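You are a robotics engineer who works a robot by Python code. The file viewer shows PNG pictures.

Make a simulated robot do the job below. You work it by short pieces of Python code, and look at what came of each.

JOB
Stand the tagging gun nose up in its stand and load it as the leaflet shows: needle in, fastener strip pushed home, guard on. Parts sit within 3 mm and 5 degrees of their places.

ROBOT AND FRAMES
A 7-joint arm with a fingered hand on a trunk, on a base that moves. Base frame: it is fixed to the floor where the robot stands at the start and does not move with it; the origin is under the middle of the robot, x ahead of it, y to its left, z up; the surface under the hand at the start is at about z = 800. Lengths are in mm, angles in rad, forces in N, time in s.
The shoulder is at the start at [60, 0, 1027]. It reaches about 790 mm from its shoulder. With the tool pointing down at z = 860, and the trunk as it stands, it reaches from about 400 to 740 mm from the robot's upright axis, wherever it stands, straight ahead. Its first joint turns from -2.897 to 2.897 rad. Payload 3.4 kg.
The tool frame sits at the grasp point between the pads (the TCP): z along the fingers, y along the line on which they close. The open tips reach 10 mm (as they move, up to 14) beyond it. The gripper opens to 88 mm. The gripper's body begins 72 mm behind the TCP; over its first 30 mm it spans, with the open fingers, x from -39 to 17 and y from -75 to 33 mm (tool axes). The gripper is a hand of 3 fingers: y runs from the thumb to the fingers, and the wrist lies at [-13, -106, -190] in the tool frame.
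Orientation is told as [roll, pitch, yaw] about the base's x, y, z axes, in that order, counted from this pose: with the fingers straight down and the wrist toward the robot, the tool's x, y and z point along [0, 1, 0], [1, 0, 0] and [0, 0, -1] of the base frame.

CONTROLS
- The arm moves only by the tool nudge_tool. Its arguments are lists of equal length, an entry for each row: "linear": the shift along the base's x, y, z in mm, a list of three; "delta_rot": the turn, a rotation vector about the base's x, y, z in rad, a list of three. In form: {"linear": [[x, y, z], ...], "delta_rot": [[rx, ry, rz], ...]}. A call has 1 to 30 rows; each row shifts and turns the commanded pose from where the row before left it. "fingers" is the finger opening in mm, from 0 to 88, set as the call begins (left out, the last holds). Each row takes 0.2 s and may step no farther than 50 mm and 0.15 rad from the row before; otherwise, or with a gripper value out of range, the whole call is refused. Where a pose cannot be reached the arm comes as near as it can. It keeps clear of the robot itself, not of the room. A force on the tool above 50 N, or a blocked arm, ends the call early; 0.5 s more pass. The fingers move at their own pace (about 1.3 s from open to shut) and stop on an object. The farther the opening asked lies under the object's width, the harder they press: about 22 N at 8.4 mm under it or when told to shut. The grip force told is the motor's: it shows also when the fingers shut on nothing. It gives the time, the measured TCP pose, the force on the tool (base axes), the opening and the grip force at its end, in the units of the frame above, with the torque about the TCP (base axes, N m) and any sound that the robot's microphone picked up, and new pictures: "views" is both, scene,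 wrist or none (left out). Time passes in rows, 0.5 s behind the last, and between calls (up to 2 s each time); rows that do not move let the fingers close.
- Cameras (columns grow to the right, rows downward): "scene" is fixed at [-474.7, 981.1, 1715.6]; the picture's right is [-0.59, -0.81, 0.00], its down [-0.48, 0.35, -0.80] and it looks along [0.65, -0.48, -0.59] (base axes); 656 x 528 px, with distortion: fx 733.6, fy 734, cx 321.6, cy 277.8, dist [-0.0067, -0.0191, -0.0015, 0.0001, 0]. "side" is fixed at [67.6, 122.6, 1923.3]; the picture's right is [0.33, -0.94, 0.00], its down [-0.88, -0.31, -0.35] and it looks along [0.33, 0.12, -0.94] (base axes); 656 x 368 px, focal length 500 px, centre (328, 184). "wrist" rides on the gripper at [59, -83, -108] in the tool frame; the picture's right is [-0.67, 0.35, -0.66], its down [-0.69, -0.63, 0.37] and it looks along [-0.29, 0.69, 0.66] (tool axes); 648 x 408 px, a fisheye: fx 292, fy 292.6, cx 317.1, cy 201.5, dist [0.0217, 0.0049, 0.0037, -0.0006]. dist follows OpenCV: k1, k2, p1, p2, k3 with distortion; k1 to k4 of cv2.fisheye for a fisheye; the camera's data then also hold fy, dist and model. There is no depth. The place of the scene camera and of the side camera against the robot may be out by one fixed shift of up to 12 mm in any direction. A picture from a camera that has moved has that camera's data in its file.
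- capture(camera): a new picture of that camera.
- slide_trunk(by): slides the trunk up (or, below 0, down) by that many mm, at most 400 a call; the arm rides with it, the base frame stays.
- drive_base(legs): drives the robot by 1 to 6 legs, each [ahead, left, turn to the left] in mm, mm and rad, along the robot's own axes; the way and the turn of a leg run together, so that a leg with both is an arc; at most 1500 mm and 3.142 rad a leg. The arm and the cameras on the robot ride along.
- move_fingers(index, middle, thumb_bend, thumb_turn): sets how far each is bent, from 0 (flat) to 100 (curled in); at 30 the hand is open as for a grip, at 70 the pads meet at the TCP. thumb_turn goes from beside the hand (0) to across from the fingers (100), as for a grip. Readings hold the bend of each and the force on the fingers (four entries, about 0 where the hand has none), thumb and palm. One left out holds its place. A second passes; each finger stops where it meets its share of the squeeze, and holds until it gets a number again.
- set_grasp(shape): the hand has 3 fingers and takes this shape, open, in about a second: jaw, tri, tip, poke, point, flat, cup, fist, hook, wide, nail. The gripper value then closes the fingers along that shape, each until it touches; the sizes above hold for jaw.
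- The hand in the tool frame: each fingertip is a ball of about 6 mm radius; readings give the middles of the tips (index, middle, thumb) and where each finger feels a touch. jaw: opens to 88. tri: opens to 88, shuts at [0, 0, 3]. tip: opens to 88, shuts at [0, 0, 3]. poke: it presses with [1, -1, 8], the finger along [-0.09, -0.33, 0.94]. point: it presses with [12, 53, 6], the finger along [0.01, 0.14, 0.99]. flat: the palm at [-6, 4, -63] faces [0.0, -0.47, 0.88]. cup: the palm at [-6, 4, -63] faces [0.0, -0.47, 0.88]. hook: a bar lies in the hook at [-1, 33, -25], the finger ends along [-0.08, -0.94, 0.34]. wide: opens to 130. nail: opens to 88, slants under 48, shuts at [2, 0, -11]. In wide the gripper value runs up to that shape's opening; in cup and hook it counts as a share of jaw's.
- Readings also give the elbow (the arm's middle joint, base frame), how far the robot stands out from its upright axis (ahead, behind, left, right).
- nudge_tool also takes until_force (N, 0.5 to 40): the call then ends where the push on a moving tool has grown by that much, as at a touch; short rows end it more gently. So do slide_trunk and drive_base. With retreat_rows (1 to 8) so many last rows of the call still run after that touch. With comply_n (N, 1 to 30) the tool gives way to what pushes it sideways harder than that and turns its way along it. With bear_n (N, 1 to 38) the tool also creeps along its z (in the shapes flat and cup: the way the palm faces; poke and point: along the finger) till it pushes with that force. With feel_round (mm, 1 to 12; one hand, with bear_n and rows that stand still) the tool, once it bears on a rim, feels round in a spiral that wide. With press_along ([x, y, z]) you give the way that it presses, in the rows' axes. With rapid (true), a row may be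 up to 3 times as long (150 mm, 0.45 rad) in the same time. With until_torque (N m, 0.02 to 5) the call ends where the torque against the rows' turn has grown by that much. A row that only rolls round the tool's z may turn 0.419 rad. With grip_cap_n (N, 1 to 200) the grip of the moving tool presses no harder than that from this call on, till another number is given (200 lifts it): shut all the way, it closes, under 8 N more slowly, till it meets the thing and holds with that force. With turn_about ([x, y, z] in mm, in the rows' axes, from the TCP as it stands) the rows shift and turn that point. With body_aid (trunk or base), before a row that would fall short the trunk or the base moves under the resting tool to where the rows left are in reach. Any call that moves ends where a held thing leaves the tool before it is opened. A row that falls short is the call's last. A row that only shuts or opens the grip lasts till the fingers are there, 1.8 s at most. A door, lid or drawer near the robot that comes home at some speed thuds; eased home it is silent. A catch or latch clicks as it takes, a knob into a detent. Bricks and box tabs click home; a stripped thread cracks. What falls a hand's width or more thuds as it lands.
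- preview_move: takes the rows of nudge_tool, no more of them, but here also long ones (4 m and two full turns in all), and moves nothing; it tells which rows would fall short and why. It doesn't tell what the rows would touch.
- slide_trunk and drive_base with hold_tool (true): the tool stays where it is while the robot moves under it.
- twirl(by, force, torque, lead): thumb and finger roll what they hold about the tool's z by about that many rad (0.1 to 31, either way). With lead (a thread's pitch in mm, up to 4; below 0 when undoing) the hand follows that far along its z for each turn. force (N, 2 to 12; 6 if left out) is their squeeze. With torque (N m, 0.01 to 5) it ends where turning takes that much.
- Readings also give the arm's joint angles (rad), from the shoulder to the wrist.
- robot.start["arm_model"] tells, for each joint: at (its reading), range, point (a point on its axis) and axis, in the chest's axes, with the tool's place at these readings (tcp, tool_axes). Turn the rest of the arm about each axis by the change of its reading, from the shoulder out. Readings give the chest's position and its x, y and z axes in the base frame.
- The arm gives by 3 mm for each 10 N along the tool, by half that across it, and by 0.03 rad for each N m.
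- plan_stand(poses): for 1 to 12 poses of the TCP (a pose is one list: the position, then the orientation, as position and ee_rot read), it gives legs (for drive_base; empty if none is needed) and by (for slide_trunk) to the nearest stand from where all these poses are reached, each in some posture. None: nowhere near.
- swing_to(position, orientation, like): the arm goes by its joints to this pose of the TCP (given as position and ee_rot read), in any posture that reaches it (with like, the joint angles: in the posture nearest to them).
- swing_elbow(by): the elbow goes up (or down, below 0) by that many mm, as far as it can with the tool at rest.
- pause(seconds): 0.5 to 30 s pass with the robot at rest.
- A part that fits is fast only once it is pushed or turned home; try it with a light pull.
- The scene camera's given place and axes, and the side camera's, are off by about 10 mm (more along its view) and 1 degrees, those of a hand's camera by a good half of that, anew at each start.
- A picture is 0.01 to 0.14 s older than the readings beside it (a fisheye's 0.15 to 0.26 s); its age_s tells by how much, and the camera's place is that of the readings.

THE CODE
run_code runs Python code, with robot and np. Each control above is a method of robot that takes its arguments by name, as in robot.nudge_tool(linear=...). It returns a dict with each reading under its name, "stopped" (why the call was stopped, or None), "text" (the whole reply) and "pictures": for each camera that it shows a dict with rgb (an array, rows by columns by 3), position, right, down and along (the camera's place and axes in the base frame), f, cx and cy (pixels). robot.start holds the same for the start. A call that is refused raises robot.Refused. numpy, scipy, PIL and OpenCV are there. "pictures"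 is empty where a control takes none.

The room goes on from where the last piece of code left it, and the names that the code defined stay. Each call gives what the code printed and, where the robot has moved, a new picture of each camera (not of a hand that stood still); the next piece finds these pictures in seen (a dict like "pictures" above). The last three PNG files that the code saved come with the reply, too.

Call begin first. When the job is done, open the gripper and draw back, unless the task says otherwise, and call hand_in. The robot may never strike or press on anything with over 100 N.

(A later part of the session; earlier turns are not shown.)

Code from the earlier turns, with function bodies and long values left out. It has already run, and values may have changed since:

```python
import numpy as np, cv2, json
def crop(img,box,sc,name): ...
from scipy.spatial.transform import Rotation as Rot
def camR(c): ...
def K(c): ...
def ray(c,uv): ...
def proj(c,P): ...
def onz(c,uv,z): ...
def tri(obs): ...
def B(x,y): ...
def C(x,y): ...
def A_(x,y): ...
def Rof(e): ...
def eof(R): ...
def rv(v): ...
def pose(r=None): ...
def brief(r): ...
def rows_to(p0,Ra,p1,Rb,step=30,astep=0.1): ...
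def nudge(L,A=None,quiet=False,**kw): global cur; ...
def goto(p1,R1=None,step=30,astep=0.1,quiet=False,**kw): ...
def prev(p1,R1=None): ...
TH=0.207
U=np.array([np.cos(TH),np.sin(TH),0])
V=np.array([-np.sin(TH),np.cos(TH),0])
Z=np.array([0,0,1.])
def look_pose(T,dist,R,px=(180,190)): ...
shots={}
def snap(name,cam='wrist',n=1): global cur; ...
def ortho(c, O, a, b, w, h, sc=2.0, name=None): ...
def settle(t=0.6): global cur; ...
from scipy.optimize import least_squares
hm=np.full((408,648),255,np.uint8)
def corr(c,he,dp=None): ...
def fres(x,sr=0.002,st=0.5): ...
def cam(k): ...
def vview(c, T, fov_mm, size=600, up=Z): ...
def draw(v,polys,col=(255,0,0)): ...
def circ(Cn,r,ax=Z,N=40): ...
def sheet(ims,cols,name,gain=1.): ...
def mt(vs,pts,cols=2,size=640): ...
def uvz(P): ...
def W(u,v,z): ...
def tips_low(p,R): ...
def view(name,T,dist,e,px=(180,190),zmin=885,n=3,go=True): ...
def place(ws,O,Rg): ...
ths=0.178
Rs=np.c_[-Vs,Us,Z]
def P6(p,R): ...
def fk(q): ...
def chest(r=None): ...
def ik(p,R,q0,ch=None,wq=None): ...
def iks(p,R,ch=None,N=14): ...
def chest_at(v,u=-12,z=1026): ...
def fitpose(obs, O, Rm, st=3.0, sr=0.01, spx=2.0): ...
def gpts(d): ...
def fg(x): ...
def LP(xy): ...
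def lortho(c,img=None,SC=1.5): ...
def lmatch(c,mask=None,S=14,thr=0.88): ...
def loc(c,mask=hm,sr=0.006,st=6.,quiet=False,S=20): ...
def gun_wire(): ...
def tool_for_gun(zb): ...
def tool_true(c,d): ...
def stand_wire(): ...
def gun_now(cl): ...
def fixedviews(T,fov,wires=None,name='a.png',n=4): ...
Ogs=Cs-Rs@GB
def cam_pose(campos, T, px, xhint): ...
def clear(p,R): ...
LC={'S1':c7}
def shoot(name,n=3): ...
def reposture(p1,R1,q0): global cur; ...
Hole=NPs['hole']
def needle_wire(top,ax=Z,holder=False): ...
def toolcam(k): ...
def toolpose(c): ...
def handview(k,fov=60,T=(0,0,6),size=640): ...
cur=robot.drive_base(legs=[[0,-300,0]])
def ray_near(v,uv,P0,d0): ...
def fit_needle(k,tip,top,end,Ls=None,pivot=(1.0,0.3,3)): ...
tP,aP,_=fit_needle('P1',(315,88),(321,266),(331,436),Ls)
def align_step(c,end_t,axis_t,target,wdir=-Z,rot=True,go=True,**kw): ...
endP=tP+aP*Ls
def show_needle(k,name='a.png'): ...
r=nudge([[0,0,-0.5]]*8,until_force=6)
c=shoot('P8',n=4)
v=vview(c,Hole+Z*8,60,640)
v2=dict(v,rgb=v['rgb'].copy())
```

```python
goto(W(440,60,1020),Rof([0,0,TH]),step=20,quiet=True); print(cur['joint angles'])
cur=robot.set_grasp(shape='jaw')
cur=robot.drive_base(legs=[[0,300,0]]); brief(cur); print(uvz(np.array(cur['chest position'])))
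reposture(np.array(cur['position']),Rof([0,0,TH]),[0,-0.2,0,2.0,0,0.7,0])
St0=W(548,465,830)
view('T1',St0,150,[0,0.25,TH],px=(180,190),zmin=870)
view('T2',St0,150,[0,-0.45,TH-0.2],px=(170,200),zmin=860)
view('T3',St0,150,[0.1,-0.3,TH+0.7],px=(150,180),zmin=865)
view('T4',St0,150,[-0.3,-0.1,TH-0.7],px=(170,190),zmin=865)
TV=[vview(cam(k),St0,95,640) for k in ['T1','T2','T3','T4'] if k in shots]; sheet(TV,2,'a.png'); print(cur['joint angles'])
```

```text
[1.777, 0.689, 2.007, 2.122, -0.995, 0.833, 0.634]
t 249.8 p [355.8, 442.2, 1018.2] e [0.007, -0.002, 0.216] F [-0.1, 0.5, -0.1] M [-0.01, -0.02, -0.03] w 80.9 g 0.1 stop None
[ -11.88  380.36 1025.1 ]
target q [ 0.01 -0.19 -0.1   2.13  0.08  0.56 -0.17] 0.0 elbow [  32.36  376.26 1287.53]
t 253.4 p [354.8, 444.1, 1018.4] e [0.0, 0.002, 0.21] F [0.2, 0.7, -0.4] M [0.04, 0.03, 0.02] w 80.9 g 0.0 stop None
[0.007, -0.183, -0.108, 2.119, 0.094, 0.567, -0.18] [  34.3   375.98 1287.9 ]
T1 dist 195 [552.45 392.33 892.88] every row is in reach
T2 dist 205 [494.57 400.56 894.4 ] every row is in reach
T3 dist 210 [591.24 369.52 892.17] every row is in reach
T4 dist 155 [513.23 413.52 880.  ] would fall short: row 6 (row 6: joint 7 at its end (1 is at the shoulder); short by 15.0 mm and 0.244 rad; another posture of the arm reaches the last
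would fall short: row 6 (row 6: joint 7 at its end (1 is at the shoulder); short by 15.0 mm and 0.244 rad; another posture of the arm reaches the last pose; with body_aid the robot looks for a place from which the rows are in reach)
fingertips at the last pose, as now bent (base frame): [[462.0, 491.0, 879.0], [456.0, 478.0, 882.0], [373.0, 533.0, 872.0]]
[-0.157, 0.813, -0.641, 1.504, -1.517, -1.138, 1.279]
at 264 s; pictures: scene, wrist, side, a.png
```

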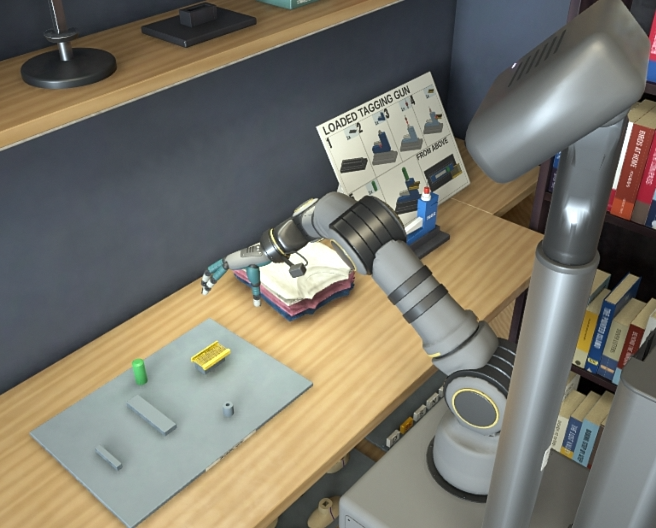

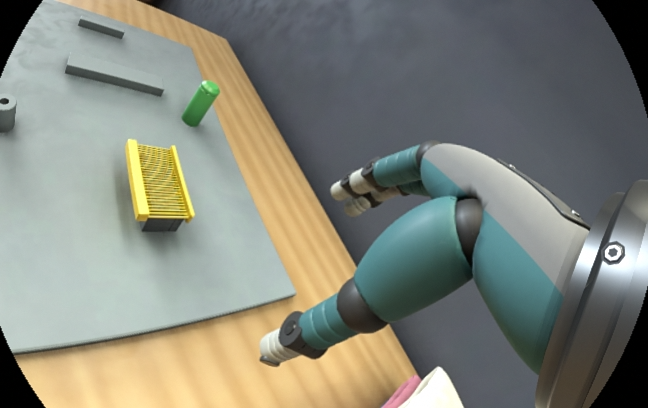

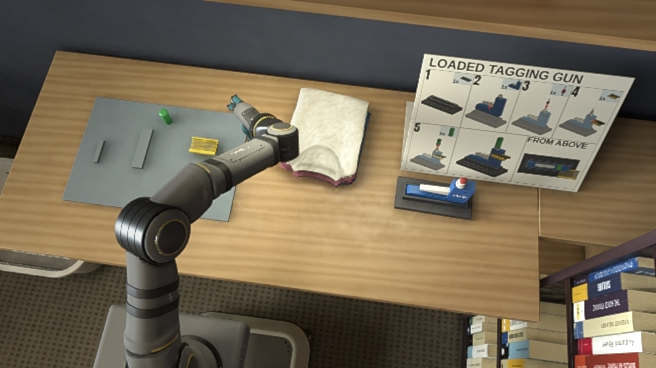

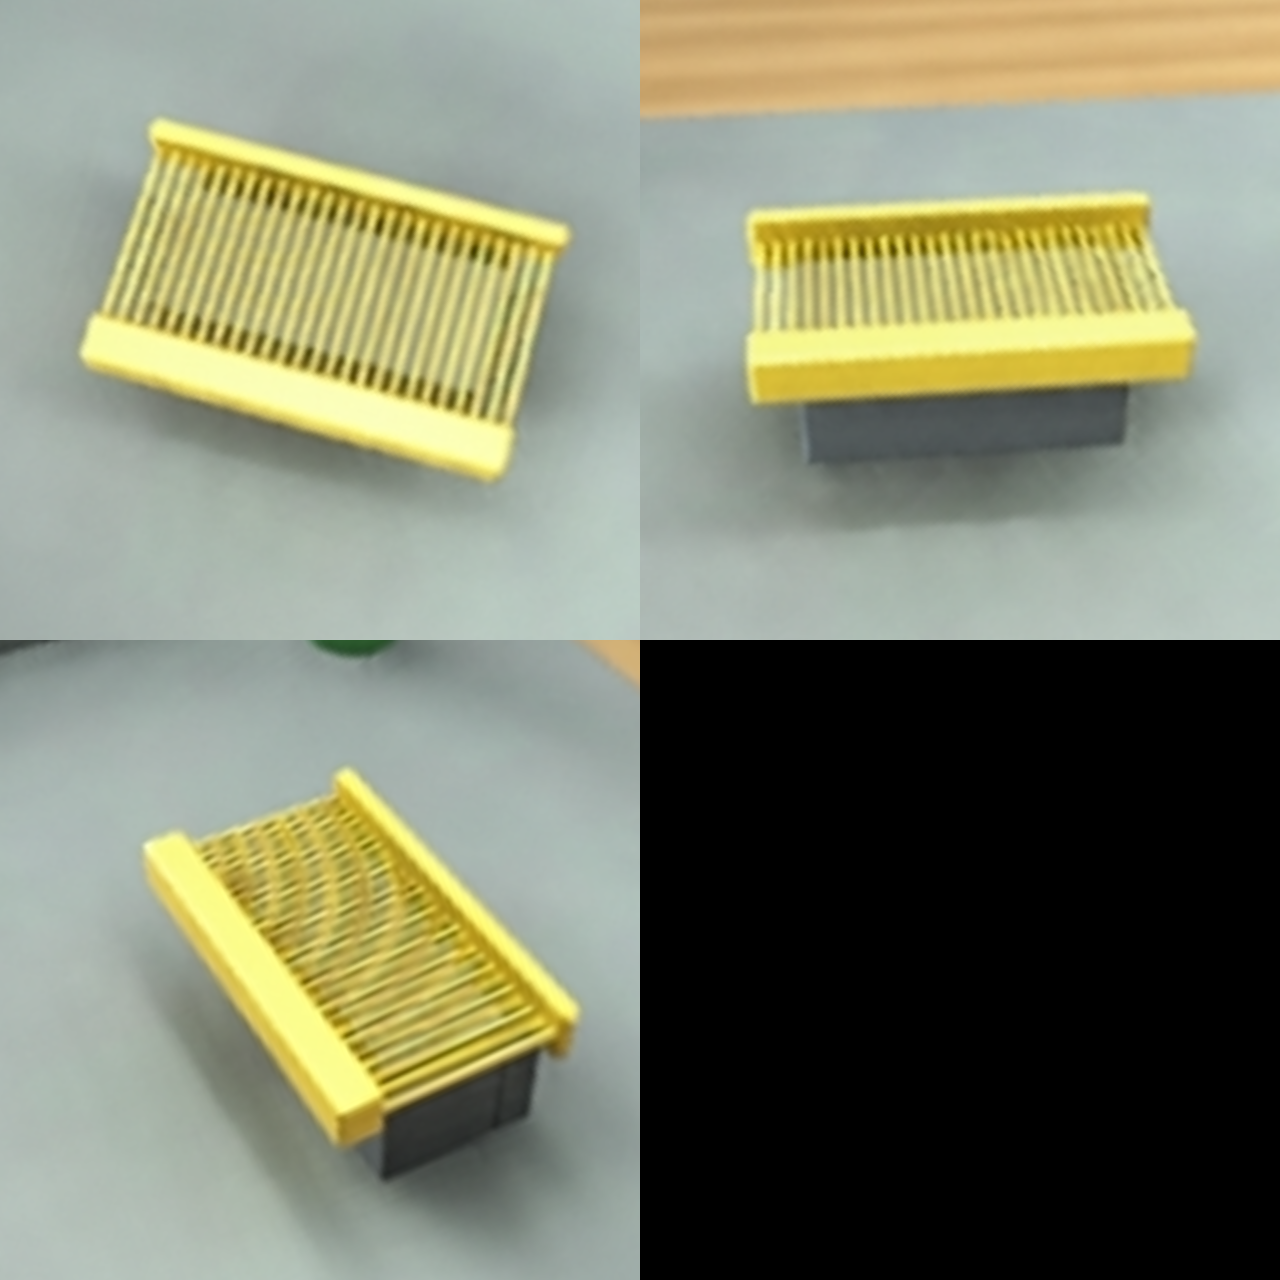

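```python
# strip frame: X from leading (left) end to the right, Y=0 at T-bar centre (+ away from me), Z=0 web
def sp(d):
    L,tw,th,y1,y2,bh=d; P={}
    for xn,X in (('l',0),('r',L)):
        for zn,sz in (('t',1),('b',-1)):
            P['T'+zn+'B'+xn]=(X,tw/2,sz*th/2); P['T'+zn+'F'+xn]=(X,-tw/2,sz*th/2); P['K'+zn+'B'+xn]=(X,y1,sz*bh/2); P['K'+zn+'F'+xn]=(X,y2,sz*bh/2)
    return P
pk={0:dict(TtBl=(155,119),TtBr=(570,226),TtFr=(565,243),TtFl=(150,137),KtBl=(93,315),KtBr=(515,430),KtFr=(500,472),KtFl=(80,352)),
1:dict(TtBl=(750,212),TtBr=(1147,193),TtFl=(750,226),TtFr=(1151,207),KtBl=(748,335),KtBr=(1187,311),KtFl=(750,368),KtFr=(1196,343),KbFl=(753,402),KbFr=(1190,377)),
2:dict(TtBl=(348,768),TtFl=(333,775),TtBr=(579,1008),TtFr=(561,1018),TbFr=(553,1058),TbBr=(570,1052),KtBl=(183,832),KtFl=(145,845),KtBr=(383,1099),KtFr=(338,1117),KbFr=(338,1148),KbBr=(381,1130),KbFl=(148,873))}
Rst0=np.c_[-V,U,Z]; Ost0=W(565,496,825)
def fs(x):
    P=sp(x[:6]); Rm=rv(x[9:12])@Rst0; dv=x[12:].reshape(-1,3); out=[]
    for i,p_ in pk.items():
        M=np.array([P[k] for k in p_]); out.append(((proj(TV[i],Ost0+x[6:9]+dv[i]+M@Rm.T)-np.array(list(p_.values()))%640)/2).ravel())
    return np.r_[np.concatenate(out),dv.ravel()/1.0]
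so=least_squares(fs,np.r_[62,3,9,-27,-33,6,np.zeros(15)]); xs_=so.x; print('dims',xs_[:6],'O',uvz(Ost0+xs_[6:9]),'rot',uvz(xs_[9:12])*1e3,xs_[12:],np.sqrt(np.mean(so.fun**2)))
SD=xs_[:6].copy(); Ost=Ost0+xs_[6:9]; Rst=rv(xs_[9:12])@Rst0
def box_wire(x0,x1,y0,y1,z0,z1):
    r=[(y0,z0),(y1,z0),(y1,z1),(y0,z1),(y0,z0)]
    return [np.array([[X,a,b] for a,b in r],float) for X in (x0,x1)]+[np.array([[x0,a,b],[x1,a,b]],float) for a,b in r[:4]]
def strip_wire(d=None):
    L,tw,th,y1,y2,bh=SD if d is None else d
    return box_wire(0,L,-tw/2,tw/2,-th/2,th/2)+box_wire(0,L,y2,y1,-bh/2,bh/2)
vs=[draw(vview(cam(k),St0,80,640),place(strip_wire(),Ost+xs_[12:].reshape(-1,3)[i],Rst),(255,0,0)) for i,k in enumerate(['T1','T2','T3'])]; sheet(vs,2,'a.png')
```

```text
dims [ 62.34   3.04   8.68 -29.22 -35.62   6.29] O [568.68 495.73 832.73] rot [-1.41 -4.93 -3.73] [-0.88  0.23  0.67  0.35 -0.23 -0.67  0.53 -0.    0.  ] 0.9315660248049328
at 264 s; pictures: a.png
```

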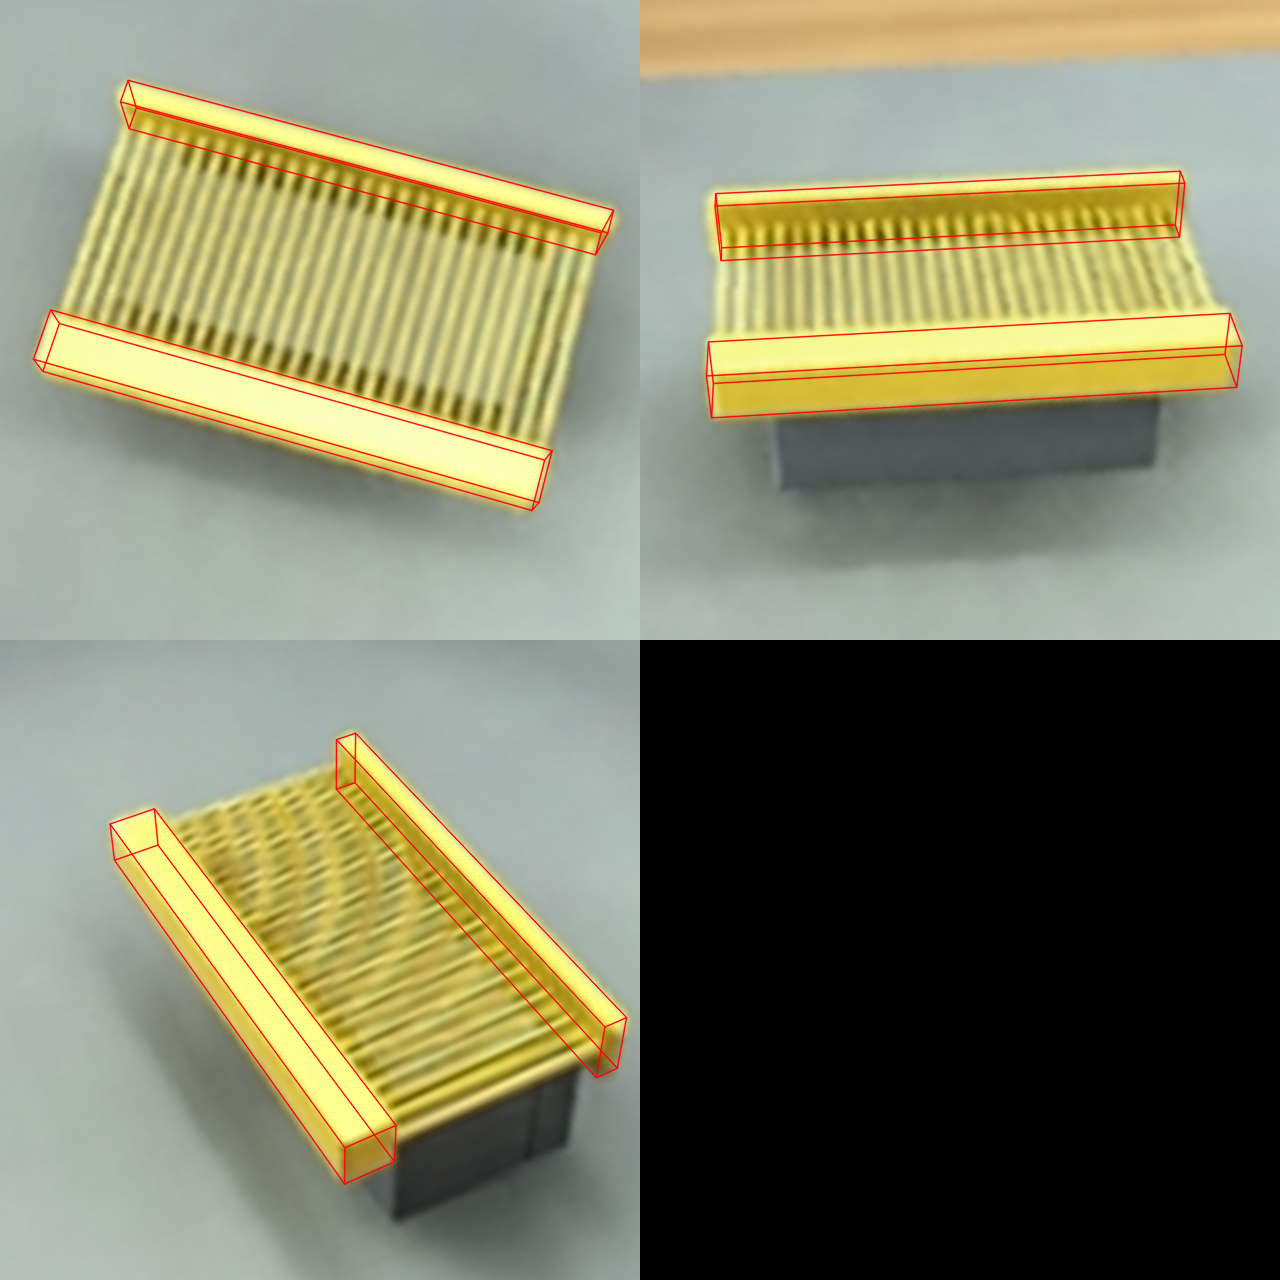

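```python
p,R=pose(); goto(p+Z*70-U*60,quiet=True)
Rsp=Rof([0,0,TH-0.003]); gs=np.array([48,-17.05,2.7]); psp=Ost+Rst@gs; print(uvz(psp))
reposture(psp+Z*120,Rsp,[0,0.4,0,1.5,0,0.9,0])
cur=robot.set_grasp(shape='tri')
goto(psp+Z*45,Rsp,step=15,fingers=56,grip_cap_n=12); settle(); snap('T5',n=3)
goto(psp+Z*15,Rsp,step=10); settle(); snap('T6',n=3)
TV2=[vview(cam(k),Ost+Rst@np.array([31,-17,0]),90,640) for k in ['T5','T6']]
sheet(TV2+[draw(dict(v,rgb=v['rgb'].copy()),place(strip_wire(),Ost,Rst)) for v in TV2],2,'a.png')
```

```text
[551.44 447.8  835.42]
target q [-0.19  0.31 -0.07  1.76 -0.16  0.44  0.26] 0.0 elbow [ 158.21  399.29 1262.9 ]
t 269.2 p [447.8, 552.6, 955.8] e [-0.003, 0.0, 0.203] F [0.6, 0.6, 0.1] M [-0.01, 0.03, -0.01] w 80.9 g 0.0 stop None
[-0.155, 0.307, -0.028, 1.758, -0.18, 0.44, 0.278] [ 160.3   398.87 1263.6 ]
t 271.8 p [447.0, 546.9, 880.9] e [-0.001, 0.0, 0.203] F [-0.5, -0.1, -0.8] M [0.01, 0.04, 0.01] w 55.4 g 0.0 stop None
t 273.7 p [447.7, 553.8, 848.9] e [-0.001, 0.0, 0.203] F [-0.9, 0.5, -0.2] M [0.02, 0.02, 0.0] w 55.4 g 0.1 stop None
at 274 s; pictures: scene, wrist, side, a.png
```

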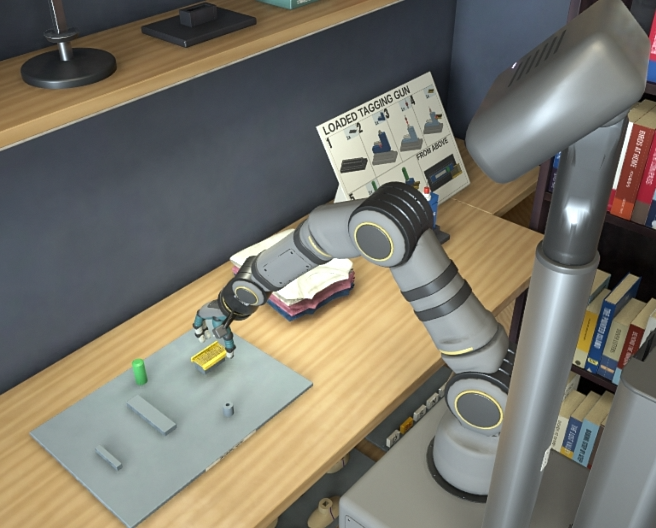

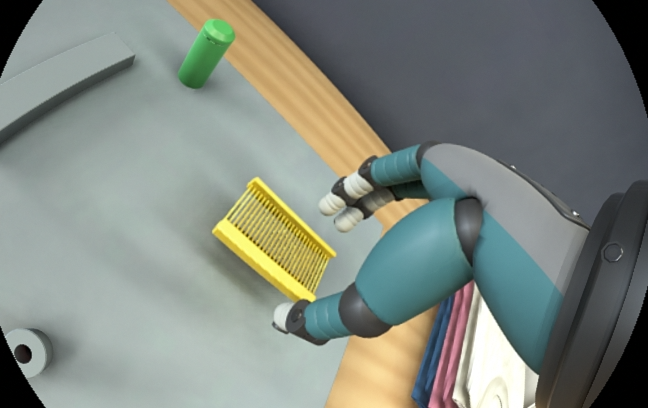

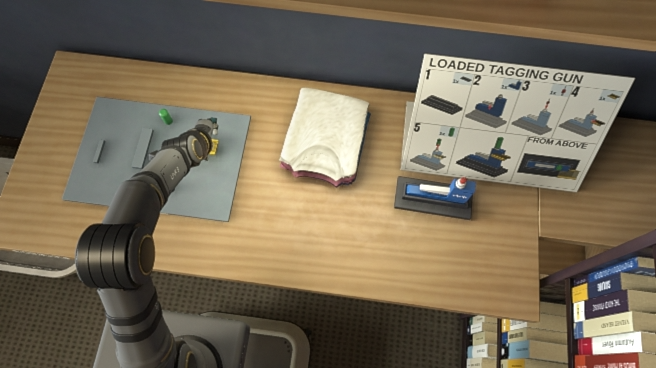

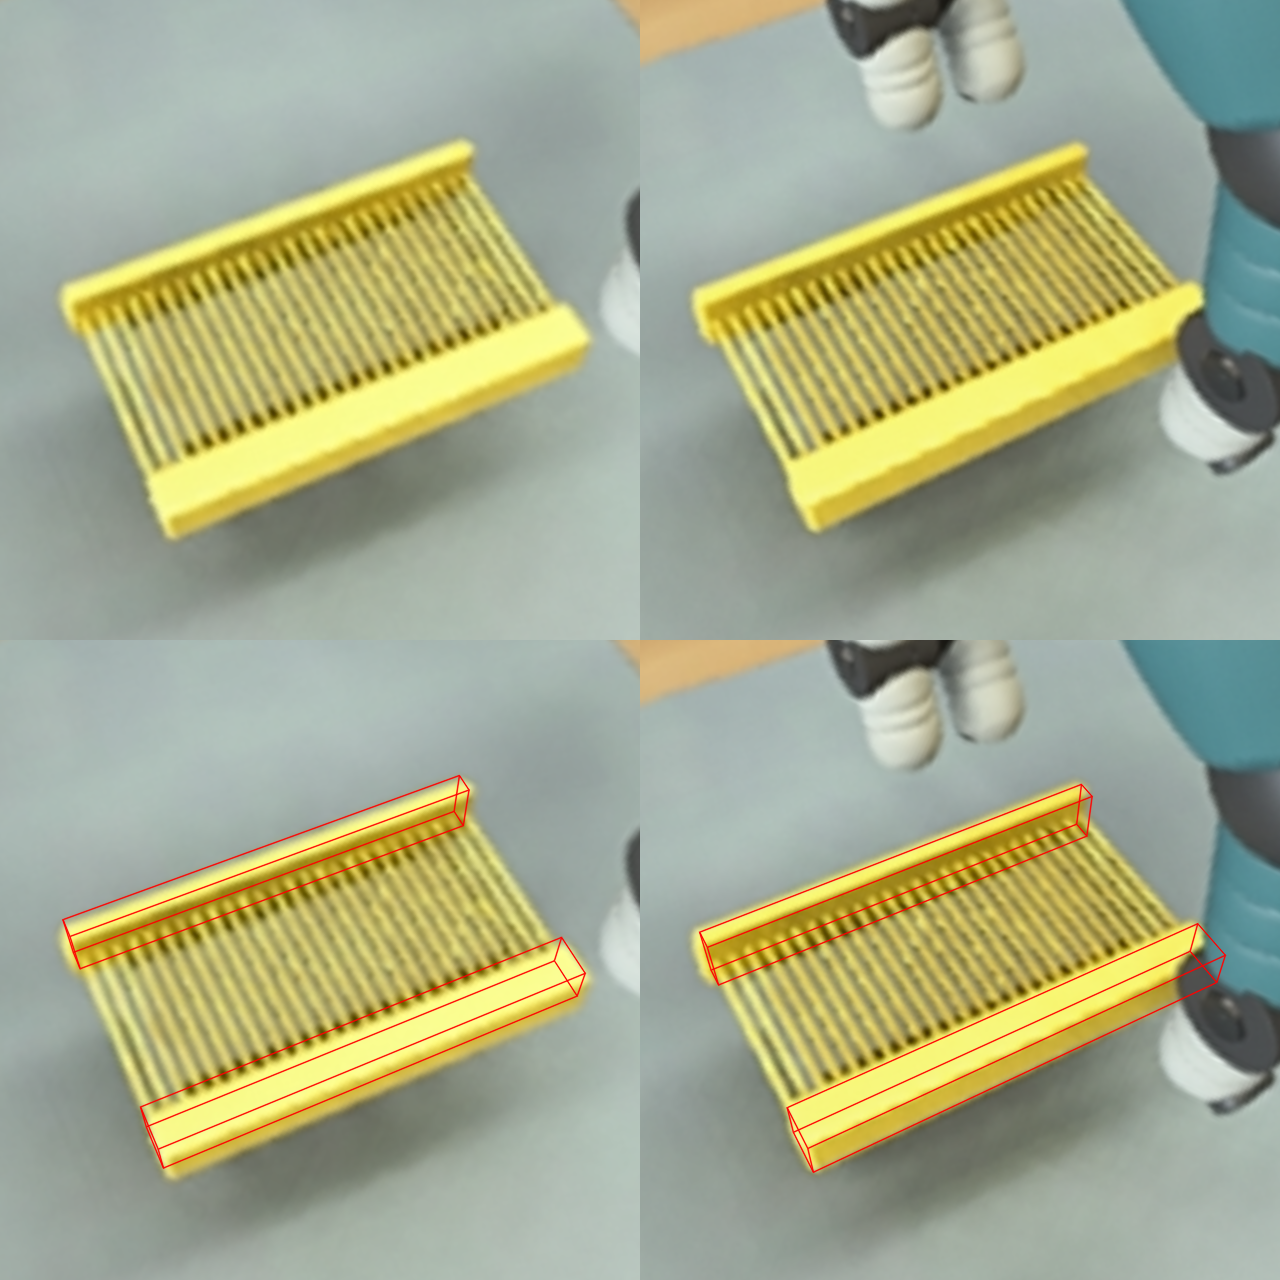

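```python
from scipy.ndimage import map_coordinates, gaussian_filter1d
def chan(rgb,kind):
    r=rgb.astype(np.float32)
    return r@np.array([.299,.587,.114],np.float32) if kind=='L' else (r[...,0]+r[...,1])/2-r[...,2]
def samp(img,uv): return map_coordinates(img,[uv[...,1],uv[...,0]],order=3,mode='nearest')
c=cam('T1'); Xs=np.arange(-3,66,0.1); prof=0
for Y in np.arange(-22,-8,1.):
    prof=prof+samp(chan(c['rgb'],'L'),proj(c,Ost+xs_[12:15]+np.c_[Xs,Xs*0+Y,Xs*0]@Rst.T))
from scipy.signal import find_peaks
pkz=Xs[find_peaks(prof,distance=15,prominence=30)[0]]; print(len(pkz),pkz,np.polyfit(np.arange(len(pkz)),pkz,1))
```

```text
26 [ 0.9  3.3  5.7  8.1 10.5 12.9 15.3 17.7 20.2 22.6 25.  27.4 29.8 32.2 34.6 37.  39.5 41.9 44.3 46.7 49.1 51.5 53.9 56.3 58.8 61.2] [2.41 0.86]
at 274 s; pictures: none, as the robot has not moved
```

```python
PITCH=2.403
def strip_feats(d):
    # d: tw, th, y1, y2, bh, L ; returns list of (point, direction, outward hint, kind, type)
    tw,th,y1,y2,bh,L=d[:6]; F=[]; x0=31-L/2
    for X in np.arange(3,60,3.):
        F+= [((X,tw/2,th/2),(1,0,0),(0,1,0),'Y','edge'),((X,-tw/2,th/2),(1,0,0),(0,-1,0),'L','edge'),((X,y2,bh/2),(1,0,0),(0,-1,0),'L','edge'),((X,y2,-bh/2),(1,0,0),(0,0,-1),'Y','edge'),((X,y1,bh/2),(1,0,0),(0,1,0),'L','edge')]
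    for i in range(26):
        for Y in (-9,-14,-19): F.append(((31+(i-12.5)*PITCH,Y,0),(0,1,0),(1,0,0),'L','ridge'))
    return F
def measure(c,O,R,F,rng=1.2,okf=None):
    ims={k:chan(c['rgb'],k) for k in 'LY'}; out=[]
    for j,(P,D,Hn,kind,ty) in enumerate(F):
        P=O+R@np.array(P,float); D=R@np.array(D,float); Hn=R@np.array(Hn,float)
        u0,u1,u2=proj(c,[P,P+D,P+Hn]); t=(u1-u0); sc_=np.linalg.norm(t); t/=sc_; nn=np.array([-t[1],t[0]]); nn*=np.sign(nn@(u2-u0))
        if okf is not None and not okf(u0): continue
        rr=rng if ty=='edge' else min(rng,0.45*PITCH*abs(nn@(u2-u0)))
        ss=np.arange(-rr-1,rr+1.001,0.1); tt=np.linspace(-1.5,1.5,7)*sc_
        uv=u0+ss[:,None,None]*nn+tt[None,:,None]*t
        x0_,y0_=int(u0[0])-20,int(u0[1])-20
        if x0_<0 or y0_<0 or y0_+41>c['rgb'].shape[0]: continue
        pr=samp(ims[kind][y0_:y0_+41,x0_:x0_+41],uv-[x0_,y0_]).mean(1)
        g=-gaussian_filter1d(pr,3,order=1)*10 if ty=='edge' else -gaussian_filter1d(pr,4,order=2,mode='nearest')*100
        g=g[10:-10]; i=np.argmax(g)
        if i==0 or i==len(g)-1 or g[i]<6: continue
        o=ss[10:-10][i]+0.05*(g[i-1]-g[i+1])/(g[i-1]-2*g[i]+g[i+1]); out.append((j,u0+o*nn,nn))
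    return np.array([o[0] for o in out]),np.array([o[1] for o in out]),np.array([o[2] for o in out])
SC0=np.array([31,-17,0.])
def track(c,O,R,d,st=2.,sr=0.03,its=(2.5,1.5,1.0),okf=None,quiet=False):
    F=strip_feats(d); Pm=np.array([f[0] for f in F],float)-SC0; C0=O+R@SC0; R00=R; x_=np.zeros(6)
    for rng in its:
        j,uv,nn=measure(c,O,R,F,rng,okf)
        f=lambda x: np.r_[((proj(c,C0+x[:3]+Pm[j]@(rv(x[3:])@R00).T)-uv)*nn).sum(1)/0.15,x[:3]/st,x[3:]/sr]
        so=least_squares(f,x_,loss='cauchy',x_scale='jac'); x_=so.x; R=rv(x_[3:])@R00; O=C0+x_[:3]-R@SC0
    sdv=np.sqrt(np.diag(np.linalg.inv(so.jac.T@so.jac)))
    if not quiet: print('track n',len(j),'med px %.2f'%(np.median(np.abs(so.fun[:-6]))*.15),'shift',x_[:3],'rot',x_[3:]*1e3,'sd',sdv[:3],sdv[3:]*1e3)
    return O,R,(j,uv,nn)
DS=np.array([3,8.7,-29.1,-35.5,6.2,62.])
okh=lambda u: hm[int(np.clip(u[1],0,407)),int(np.clip(u[0],0,647))]>0 and not (270<u[0] and u[1]>292)
TK=['T1','T2','T3','T5','T6']; TR={}
for i,k in enumerate(TK):
    O=Ost+(xs_[12:].reshape(-1,3)[i] if i<3 else (W(-1,-.6,-.5) if k=='T5' else W(0,0.6,0)))
    TR[k]=track(cam(k),O,Rst,DS,okf=okh)
for it in range(2):
    def fd(x):
        F=strip_feats(np.r_[x[:5],62]); Pm=np.array([f[0] for f in F],float)-SC0; out=[]
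        for i,k in enumerate(TK):
            O,R,(j,uv,nn)=TR[k]; y=x[5+6*i:11+6*i]; out.append(((proj(cam(k),O+R@SC0+y[:3]+Pm[j]@(rv(y[3:])@R).T)-uv)*nn).sum(1)/0.15)
            out.append(Rot.from_matrix(rv(y[3:])@R@Rst.T).as_rotvec()/0.005)
        return np.concatenate(out)
    so=least_squares(fd,np.r_[DS[:5],np.zeros(30)],loss='cauchy',x_scale='jac'); DS[:5]=so.x[:5]; print('dims',DS)
    for k in TK: TR[k]=track(cam(k),TR[k][0],TR[k][1],DS,its=(1.2,),okf=okh,quiet=it==0)
for k in TK:
    O,R,_=TR[k]; C_=O+R@SC0; d_=C_-cam(k)['position']; print(k,uvz(C_),uvz(Rot.from_matrix(R@Rst0.T).as_rotvec())*1e3,'dist',np.linalg.norm(d_))
```

```text
track n 168 med px 0.08 shift [-0.3  -0.14  0.82] rot [ -0.86 -33.1    0.94] sd [0.06 0.03 0.17] [6.41 6.92 1.9 ]
track n 154 med px 0.08 shift [-0.84 -0.16  0.72] rot [3.18 0.41 6.07] sd [0.17 0.03 0.11] [2.66 2.03 3.33]
track n 173 med px 0.12 shift [-0.8  -1.53  1.86] rot [-8.84  9.62 -0.06] sd [0.09 0.25 0.26] [3.24 4.15 1.8 ]
track n 173 med px 0.11 shift [-2.02  0.57  3.04] rot [15.7  -0.52 12.65] sd [0.14 0.02 0.23] [3.93 4.47 2.46]
track n 164 med px 0.10 shift [-0.74 -0.13  1.6 ] rot [ 9.41  3.48 10.94] sd [0.12 0.03 0.16] [2.48 3.   2.19]
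dims [  3.19   7.26 -29.46 -36.27   6.68  62.  ]
dims [  3.19   7.36 -29.44 -36.26   6.69  62.  ]
track n 161 med px 0.05 shift [-0.   -0.   -0.02] rot [-0.12  4.47  0.26] sd [0.04 0.02 0.13] [5.22 4.47 1.57]
track n 173 med px 0.07 shift [-0.03 -0.01 -0.  ] rot [-0.24  1.52 -0.02] sd [0.16 0.03 0.11] [2.5  1.54 3.32]
track n 173 med px 0.07 shift [ 0.1   0.31 -0.31] rot [ 2.2  -2.01  0.76] sd [0.09 0.22 0.23] [2.74 3.43 1.55]
track n 172 med px 0.07 shift [ 0.05 -0.   -0.1 ] rot [-3.16  0.25 -2.03] sd [0.09 0.02 0.15] [3.46 2.94 2.08]
track n 164 med px 0.06 shift [ 0.09 -0.03 -0.13] rot [-1.67 -0.25 -0.59] sd [0.09 0.02 0.12] [2.22 2.31 1.76]
T1 [550.84 465.13 833.98] [-0.73 -6.12  0.53] dist 187.3854657582302
T2 [551.88 464.51 832.72] [  3.77 -17.1    3.5 ] dist 203.0659429907622
T3 [552.51 464.83 832.84] [ 4.09 -4.72  2.72] dist 204.4093049872421
T5 [549.63 465.05 834.6 ] [ 1.4  -4.89  2.48] dist 174.7608017080953
T6 [551.71 465.3  833.89] [ 2.   -4.47  1.99] dist 150.67541692519887
at 274 s; pictures: none, as the robot has not moved
```

```python
def strip_in_tool(k,O_t,R_t,**kw): return track(toolcam(k),O_t,R_t,DS,**kw)[:2]
c=cam('T6'); pt,Rt=toolpose(c); O,R,_=TR['T6']
tg=O+R@gs+Rt@np.array([1.0,0.8,0]); d=tg-pt; print(uvz(d))
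nudge([[d[0],d[1],0]],quiet=True); nudge([[0,0,d[2]/5]]*5,until_force=2); settle(); snap('T7',n=3)
Ot=Rt.T@(O-tg); Rtt=Rt.T@R
okg=lambda u: not (u[0]>272 and u[1]>283)
Ot,Rtt=strip_in_tool('T7',Ot,Rtt,okf=okg,its=(3,2,1.2)); print('TCP in strip',Rtt.T@(-Ot),cur['fingertips'])
v=vview(toolcam('T7'),Ot+Rtt@SC0,100,900,up=np.array([0,0,-1.])); sheet([draw(v,place(strip_wire(),Ot,Rtt))],1,'a.png')
```

```text
[ -0.16  -0.86 -12.51]
t 276.2 p [448.1, 553.3, 837.3] e [-0.001, 0.0, 0.203] F [0.0, -1.0, 0.5] M [0.03, 0.01, 0.02] w 55.4 g 0.1 stop None
track n 161 med px 0.09 shift [ 0.21 -0.69  0.42] rot [-0.47  1.89 -1.79] sd [0.04 0.09 0.12] [2.11 2.33 1.81]
TCP in strip [ 47.21 -15.58   3.14] [[7.4, 33.8, 2.7], [-6.9, 34.2, 2.3], [0.1, -34.2, 3.2]]
at 277 s; pictures: scene, wrist, side, a.png
```

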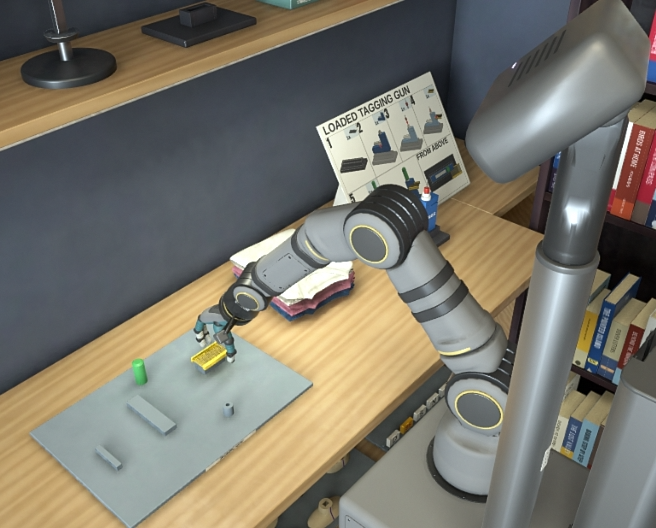

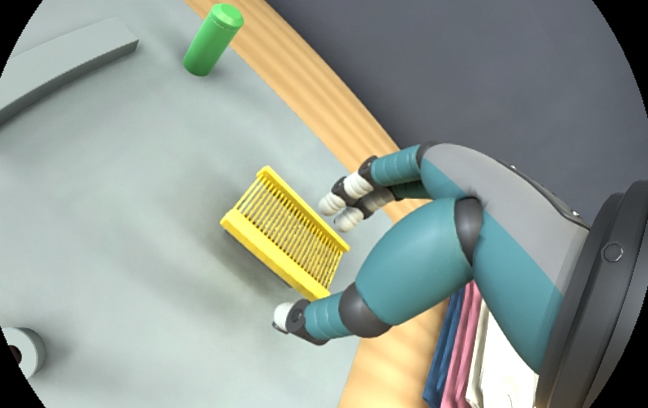

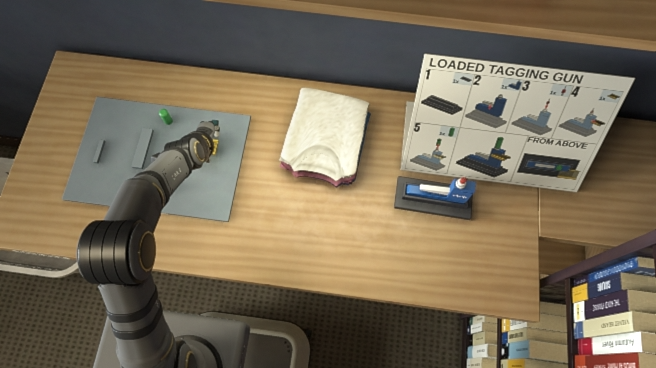

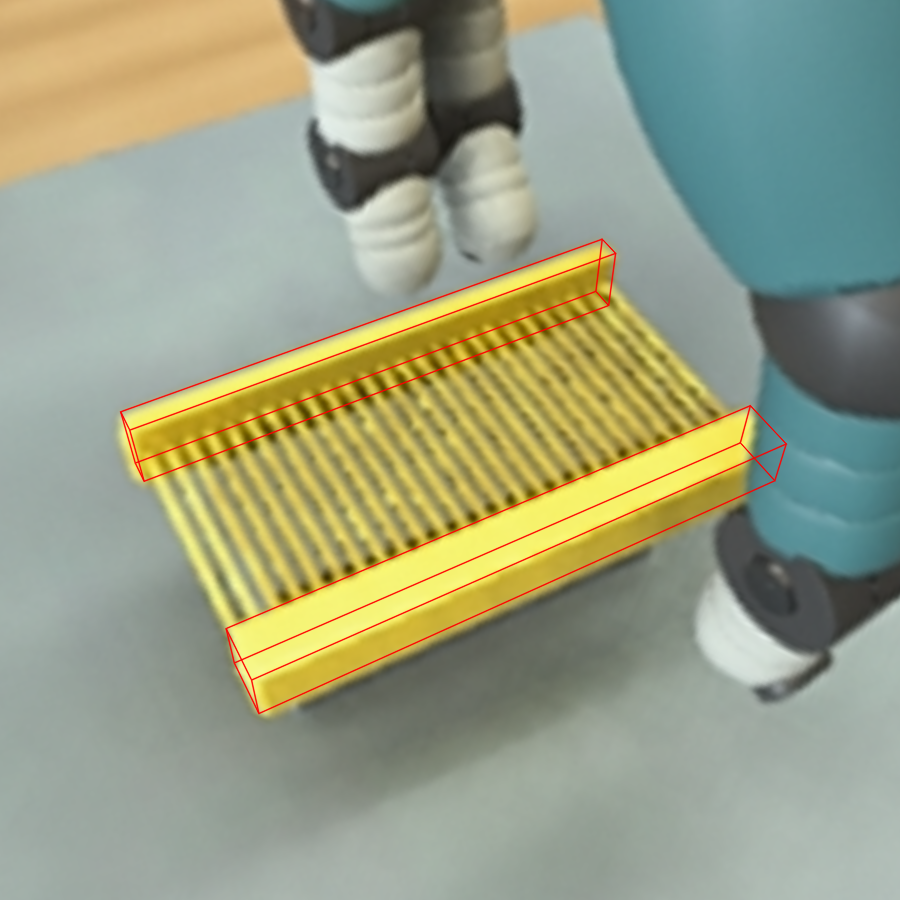

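```python
nudge([W(-0.6,0,-0.6)],quiet=True)
nudge([[0,0,0]]*3,fingers=44,quiet=True)
r=nudge([[0,0,0]]*8,fingers=15,grip_cap_n=7.5); print(r['finger forces'],r['fingertips'],r.get('touch'),r.get('mean force'))
snap('T8',n=3)
okg=lambda u: not (u[0]>275 and u[1]>272) and not (u[0]>308)
Ot,Rtt=strip_in_tool('T8',Ot,Rtt,okf=okg,its=(3,2,1.2)); print('TCP in strip',Rtt.T@(-Ot),Rot.from_matrix(Rtt@np.diag([-1,1,-1])).as_rotvec()*1e3)
v=vview(toolcam('T8'),Ot+Rtt@SC0,100,900,up=np.array([0,0,-1.])); sheet([draw(v,place(strip_wire(),Ot,Rtt))],1,'a.png')
```

```text
t 280.6 p [446.0, 552.5, 836.5] e [-0.001, 0.0, 0.203] F [-1.0, -0.2, -0.3] M [0.02, 0.02, 0.0] w 33.2 g 7.5 stop None
[3.4, 3.8, 0.0, 0.0, 7.2, 0.0] [[6.1, 22.7, 3.0], [-6.6, 23.0, 3.5], [0.0, -23.4, 2.7]] [[7.3, 19.0, 3.0], [-7.0, 18.8, 3.2], [-0.2, -18.7, 1.8]] [0.06, -0.04, 0.24]
track n 107 med px 0.06 shift [ 0.15  0.92 -0.3 ] rot [-8.45 -7.63 20.66] sd [0.04 0.1  0.12] [2.61 4.27 2.94]
TCP in strip [ 47.36 -16.14   2.71] [-10.64  -3.83  13.97]
at 281 s; pictures: scene, wrist, side, a.png
```

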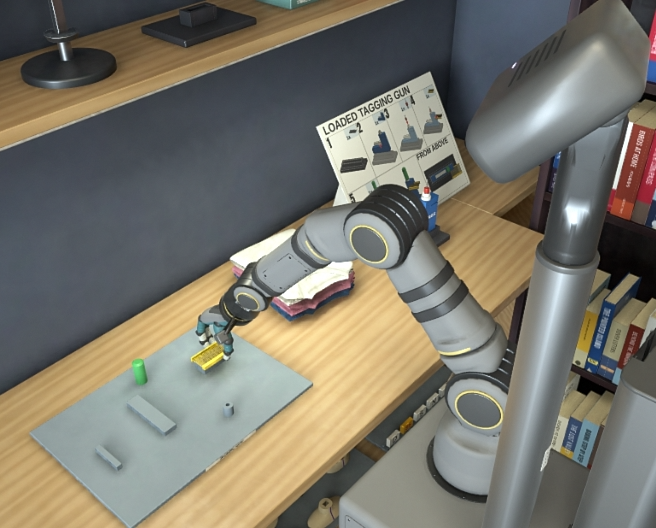

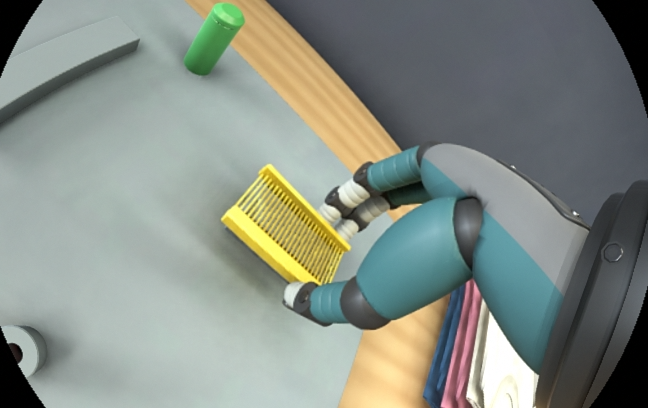

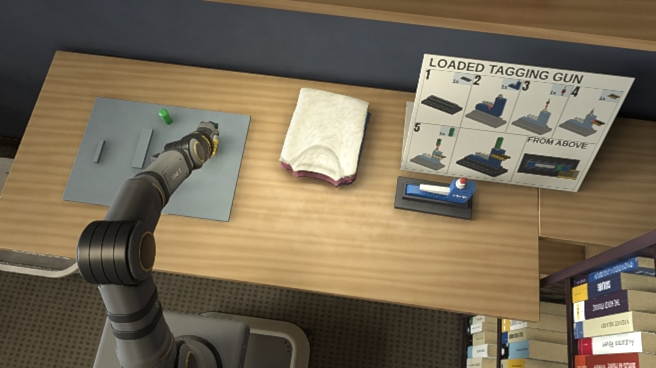

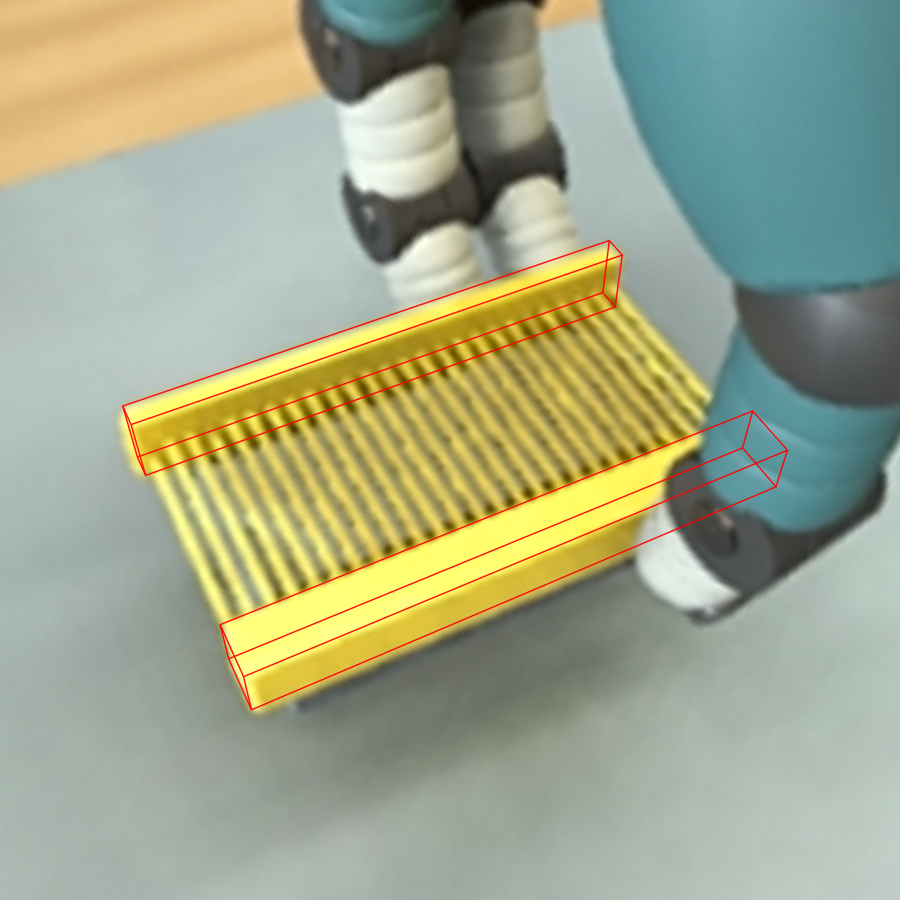

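```python
r=nudge([[0,0,0]]*4,fingers=15,grip_cap_n=11,quiet=True); print(r['finger forces'],r.get('touch'))
nudge([[0,0,2]]*8,until_force=4); p,R=pose(); goto(p+Z*160,step=15,quiet=True)
Rins=Rof([0,0,ths]); goto(W(460,280,1010),Rins,step=20); print(cur['joint angles'],cur['finger forces'])
cur=robot.drive_base(legs=[[0,-310,0]]); brief(cur); print(uvz(np.array(cur['chest position'])),uvz(np.array(cur['position'])))
Og_=Ogs+Z*1.55   # gun frame: front face at Z=102
def G(x,y,z): return Og_+Rs@np.array([x,y,z],float)
ph=G(78,-20,89); print(uvz(ph))
prev(ph+Z*110,Rins); q,e,el=ik(ph,Rins,np.array(cur['joint angles'])); print(q,e,uvz(el))
settle(); snap('T9',n=3); Ot,Rtt=strip_in_tool('T9',Ot,Rtt,okf=okg,its=(3,2,1.2)); print('TCP in strip',Rtt.T@(-Ot),Rot.from_matrix(Rtt@np.diag([-1,1,-1])).as_rotvec()*1e3)
```

```text
[4.8, 5.2, 0.0, 0.1, 10.0, 0.0] [[7.3, 18.1, 2.8], [-7.4, 19.5, 2.3], [0.3, -19.1, 2.5]]
t 283.5 p [446.5, 552.2, 852.8] e [-0.001, 0.0, 0.203] F [0.4, -0.3, 0.5] M [0.01, -0.02, -0.01] w 31.6 g 11.0 stop None
t 288.7 p [395.7, 367.2, 1010.6] e [0.002, -0.003, 0.182] F [-0.7, 0.5, 0.3] M [-0.02, 0.03, 0.02] w 32.6 g 10.8 stop None
[0.182, -0.021, -0.173, 1.983, 0.347, 0.588, -0.553] [5.5, 5.0, 0.0, 0.0, 10.4, 0.0]
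t 290.9 p [462.2, 62.0, 1010.6] e [-0.001, 0.0, 0.185] F [0.2, 0.5, 0.9] M [-0.02, -0.01, 0.02] w 32.6 g 10.8 stop None
[ -10.38   66.86 1024.8 ] [ 465.08  -34.32 1010.6 ]
[ 481.17 -239.06  901.55]
every row is in reach
fingertips at the last pose, as now bent (base frame): [[541.0, -125.0, 1007.0], [544.0, -140.0, 1007.0], [498.0, -140.0, 1008.0]]
[ 0.81  0.57  0.04  1.55  0.7   0.64 -1.24] 0.0021383654205136783 [ 169.55  -54.8  1225.14]
track n 108 med px 0.12 shift [-0.01 -0.64 -0.16] rot [ 26.67  -6.88 -14.54] sd [0.05 0.12 0.14] [3.25 4.9  3.23]
TCP in strip [ 47.39 -15.81   2.47] [ 15.95 -10.82  -0.66]
at 292 s; pictures: scene, wrist, side
```

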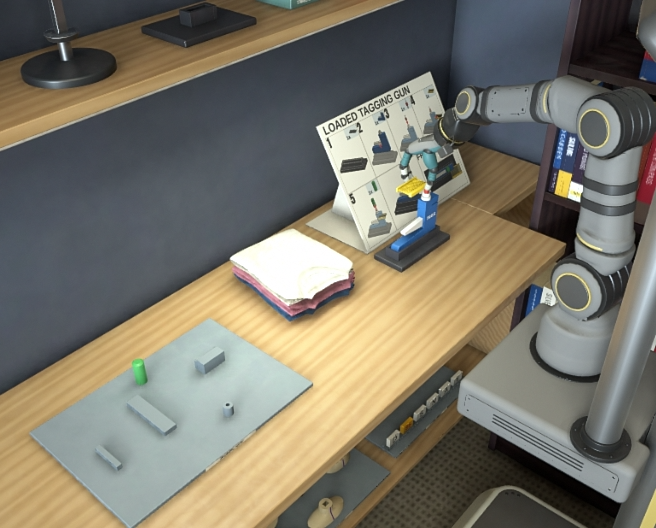

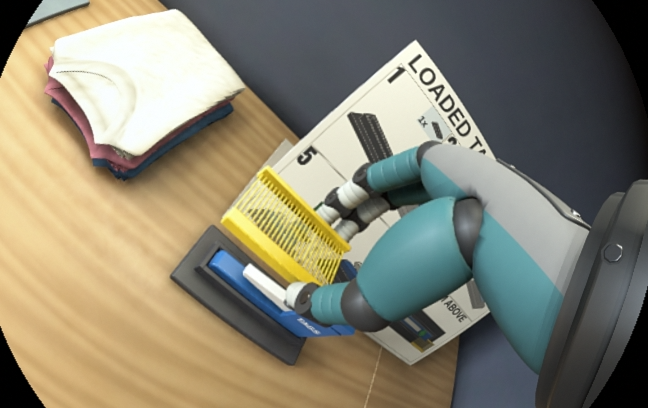

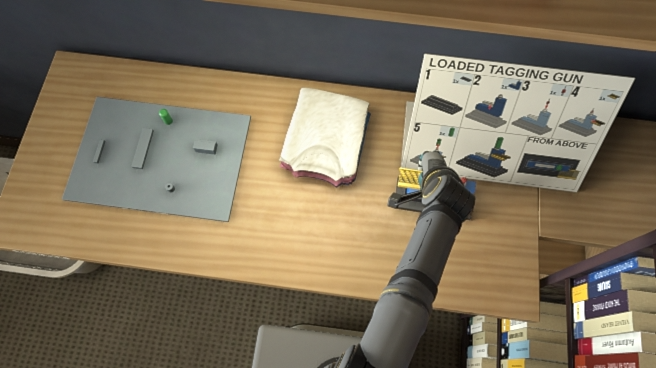

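```python
goto(ph+Z*110,Rins,step=15); goto(ph+Z*20,Rins,step=10,until_force=3); goto(ph,Rins,step=5,until_force=3); print(cur['joint angles'],uvz(np.array(cur['elbow'])))
hs=hm.copy(); cv2.fillPoly(hs,[np.array([(266,158),(215,218),(290,312),(360,320),(360,190),(320,205)])],0)
def sshot(name,n=6,quiet=False):
    global Ot,Rtt
    settle(); snap(name,n=n); c,d=loc(cam(name),mask=hs,quiet=quiet); LC[name]=c
    Ot,Rtt=strip_in_tool(name,Ot,Rtt,okf=okg,its=(2,1.2),quiet=quiet)
    pt,Rt=toolpose(c); O=pt+Rt@Ot; R=Rt@Rtt
    print('lead end in gun',Rs.T@(O-Og_),'rot mrad',Rot.from_matrix(Rs.T@R).as_rotvec()*1e3,'| in hand',Ot,'F',cur['ft_force'])
    return c,O,R
c,O,R=sshot('U1')
def show_strip(k,O,R,T=None,fov=70,name='a.png'):
    v=vview(LC[k],G(5,-12,88) if T is None else T,fov,640); v2=dict(v,rgb=v['rgb'].copy())
    draw(v2,place(strip_wire(),O,R),(255,0,0)); draw(v2,place(gun_wire()[:9]+[np.array([[0,-11,87.5],[-26,-11,87.5],[-26,-11,84.5],[0,-11,84.5]]),np.array([[0,-6,91.5],[0,-1.9,91.5],[0,-1.9,80.8],[0,-6,80.8],[0,-6,91.5]])],Og_,Rs),(0,255,0)); sheet([v,v2],2,name,1.2)
show_strip('U1',O,R,G(15,-12,88),110)
```

```text
t 294.8 p [518.7, -134.7, 1011.7] e [0.005, 0.001, 0.178] F [0.6, -0.7, 0.0] M [-0.01, -0.02, -0.02] w 32.9 g 11.8 stop None
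t 299.0 p [521.7, -134.7, 922.4] e [-0.003, -0.005, 0.177] F [0.1, -0.4, -0.1] M [0.01, -0.03, 0.0] w 32.9 g 11.3 stop None
t 300.5 p [520.0, -136.3, 900.4] e [-0.002, 0.008, 0.176] F [0.0, 0.7, 0.1] M [0.01, 0.0, 0.01] w 31.4 g 10.7 stop None
[0.625, 0.586, -0.201, 1.545, 0.871, 0.698, -1.323] [ 186.22  -37.27 1227.7 ]
loc n 31 med px 0.02 rot mrad [ 0.36 -0.68  0.18] shift [-0.76 -0.16  0.03] sd [0.09 0.32 0.36]
track n 108 med px 0.10 shift [-0.08  0.54  0.49] rot [-18.02  15.83   0.6 ] sd [0.04 0.12 0.14] [3.34 4.38 2.9 ]
lead end in gun [31.1  -4.1  84.52] rot mrad [-5.03  3.16  0.2 ] | in hand [47.28 16.3   2.92] F [-0.5, 0.2, -0.2]
at 301 s; pictures: scene, wrist, side, a.png
```

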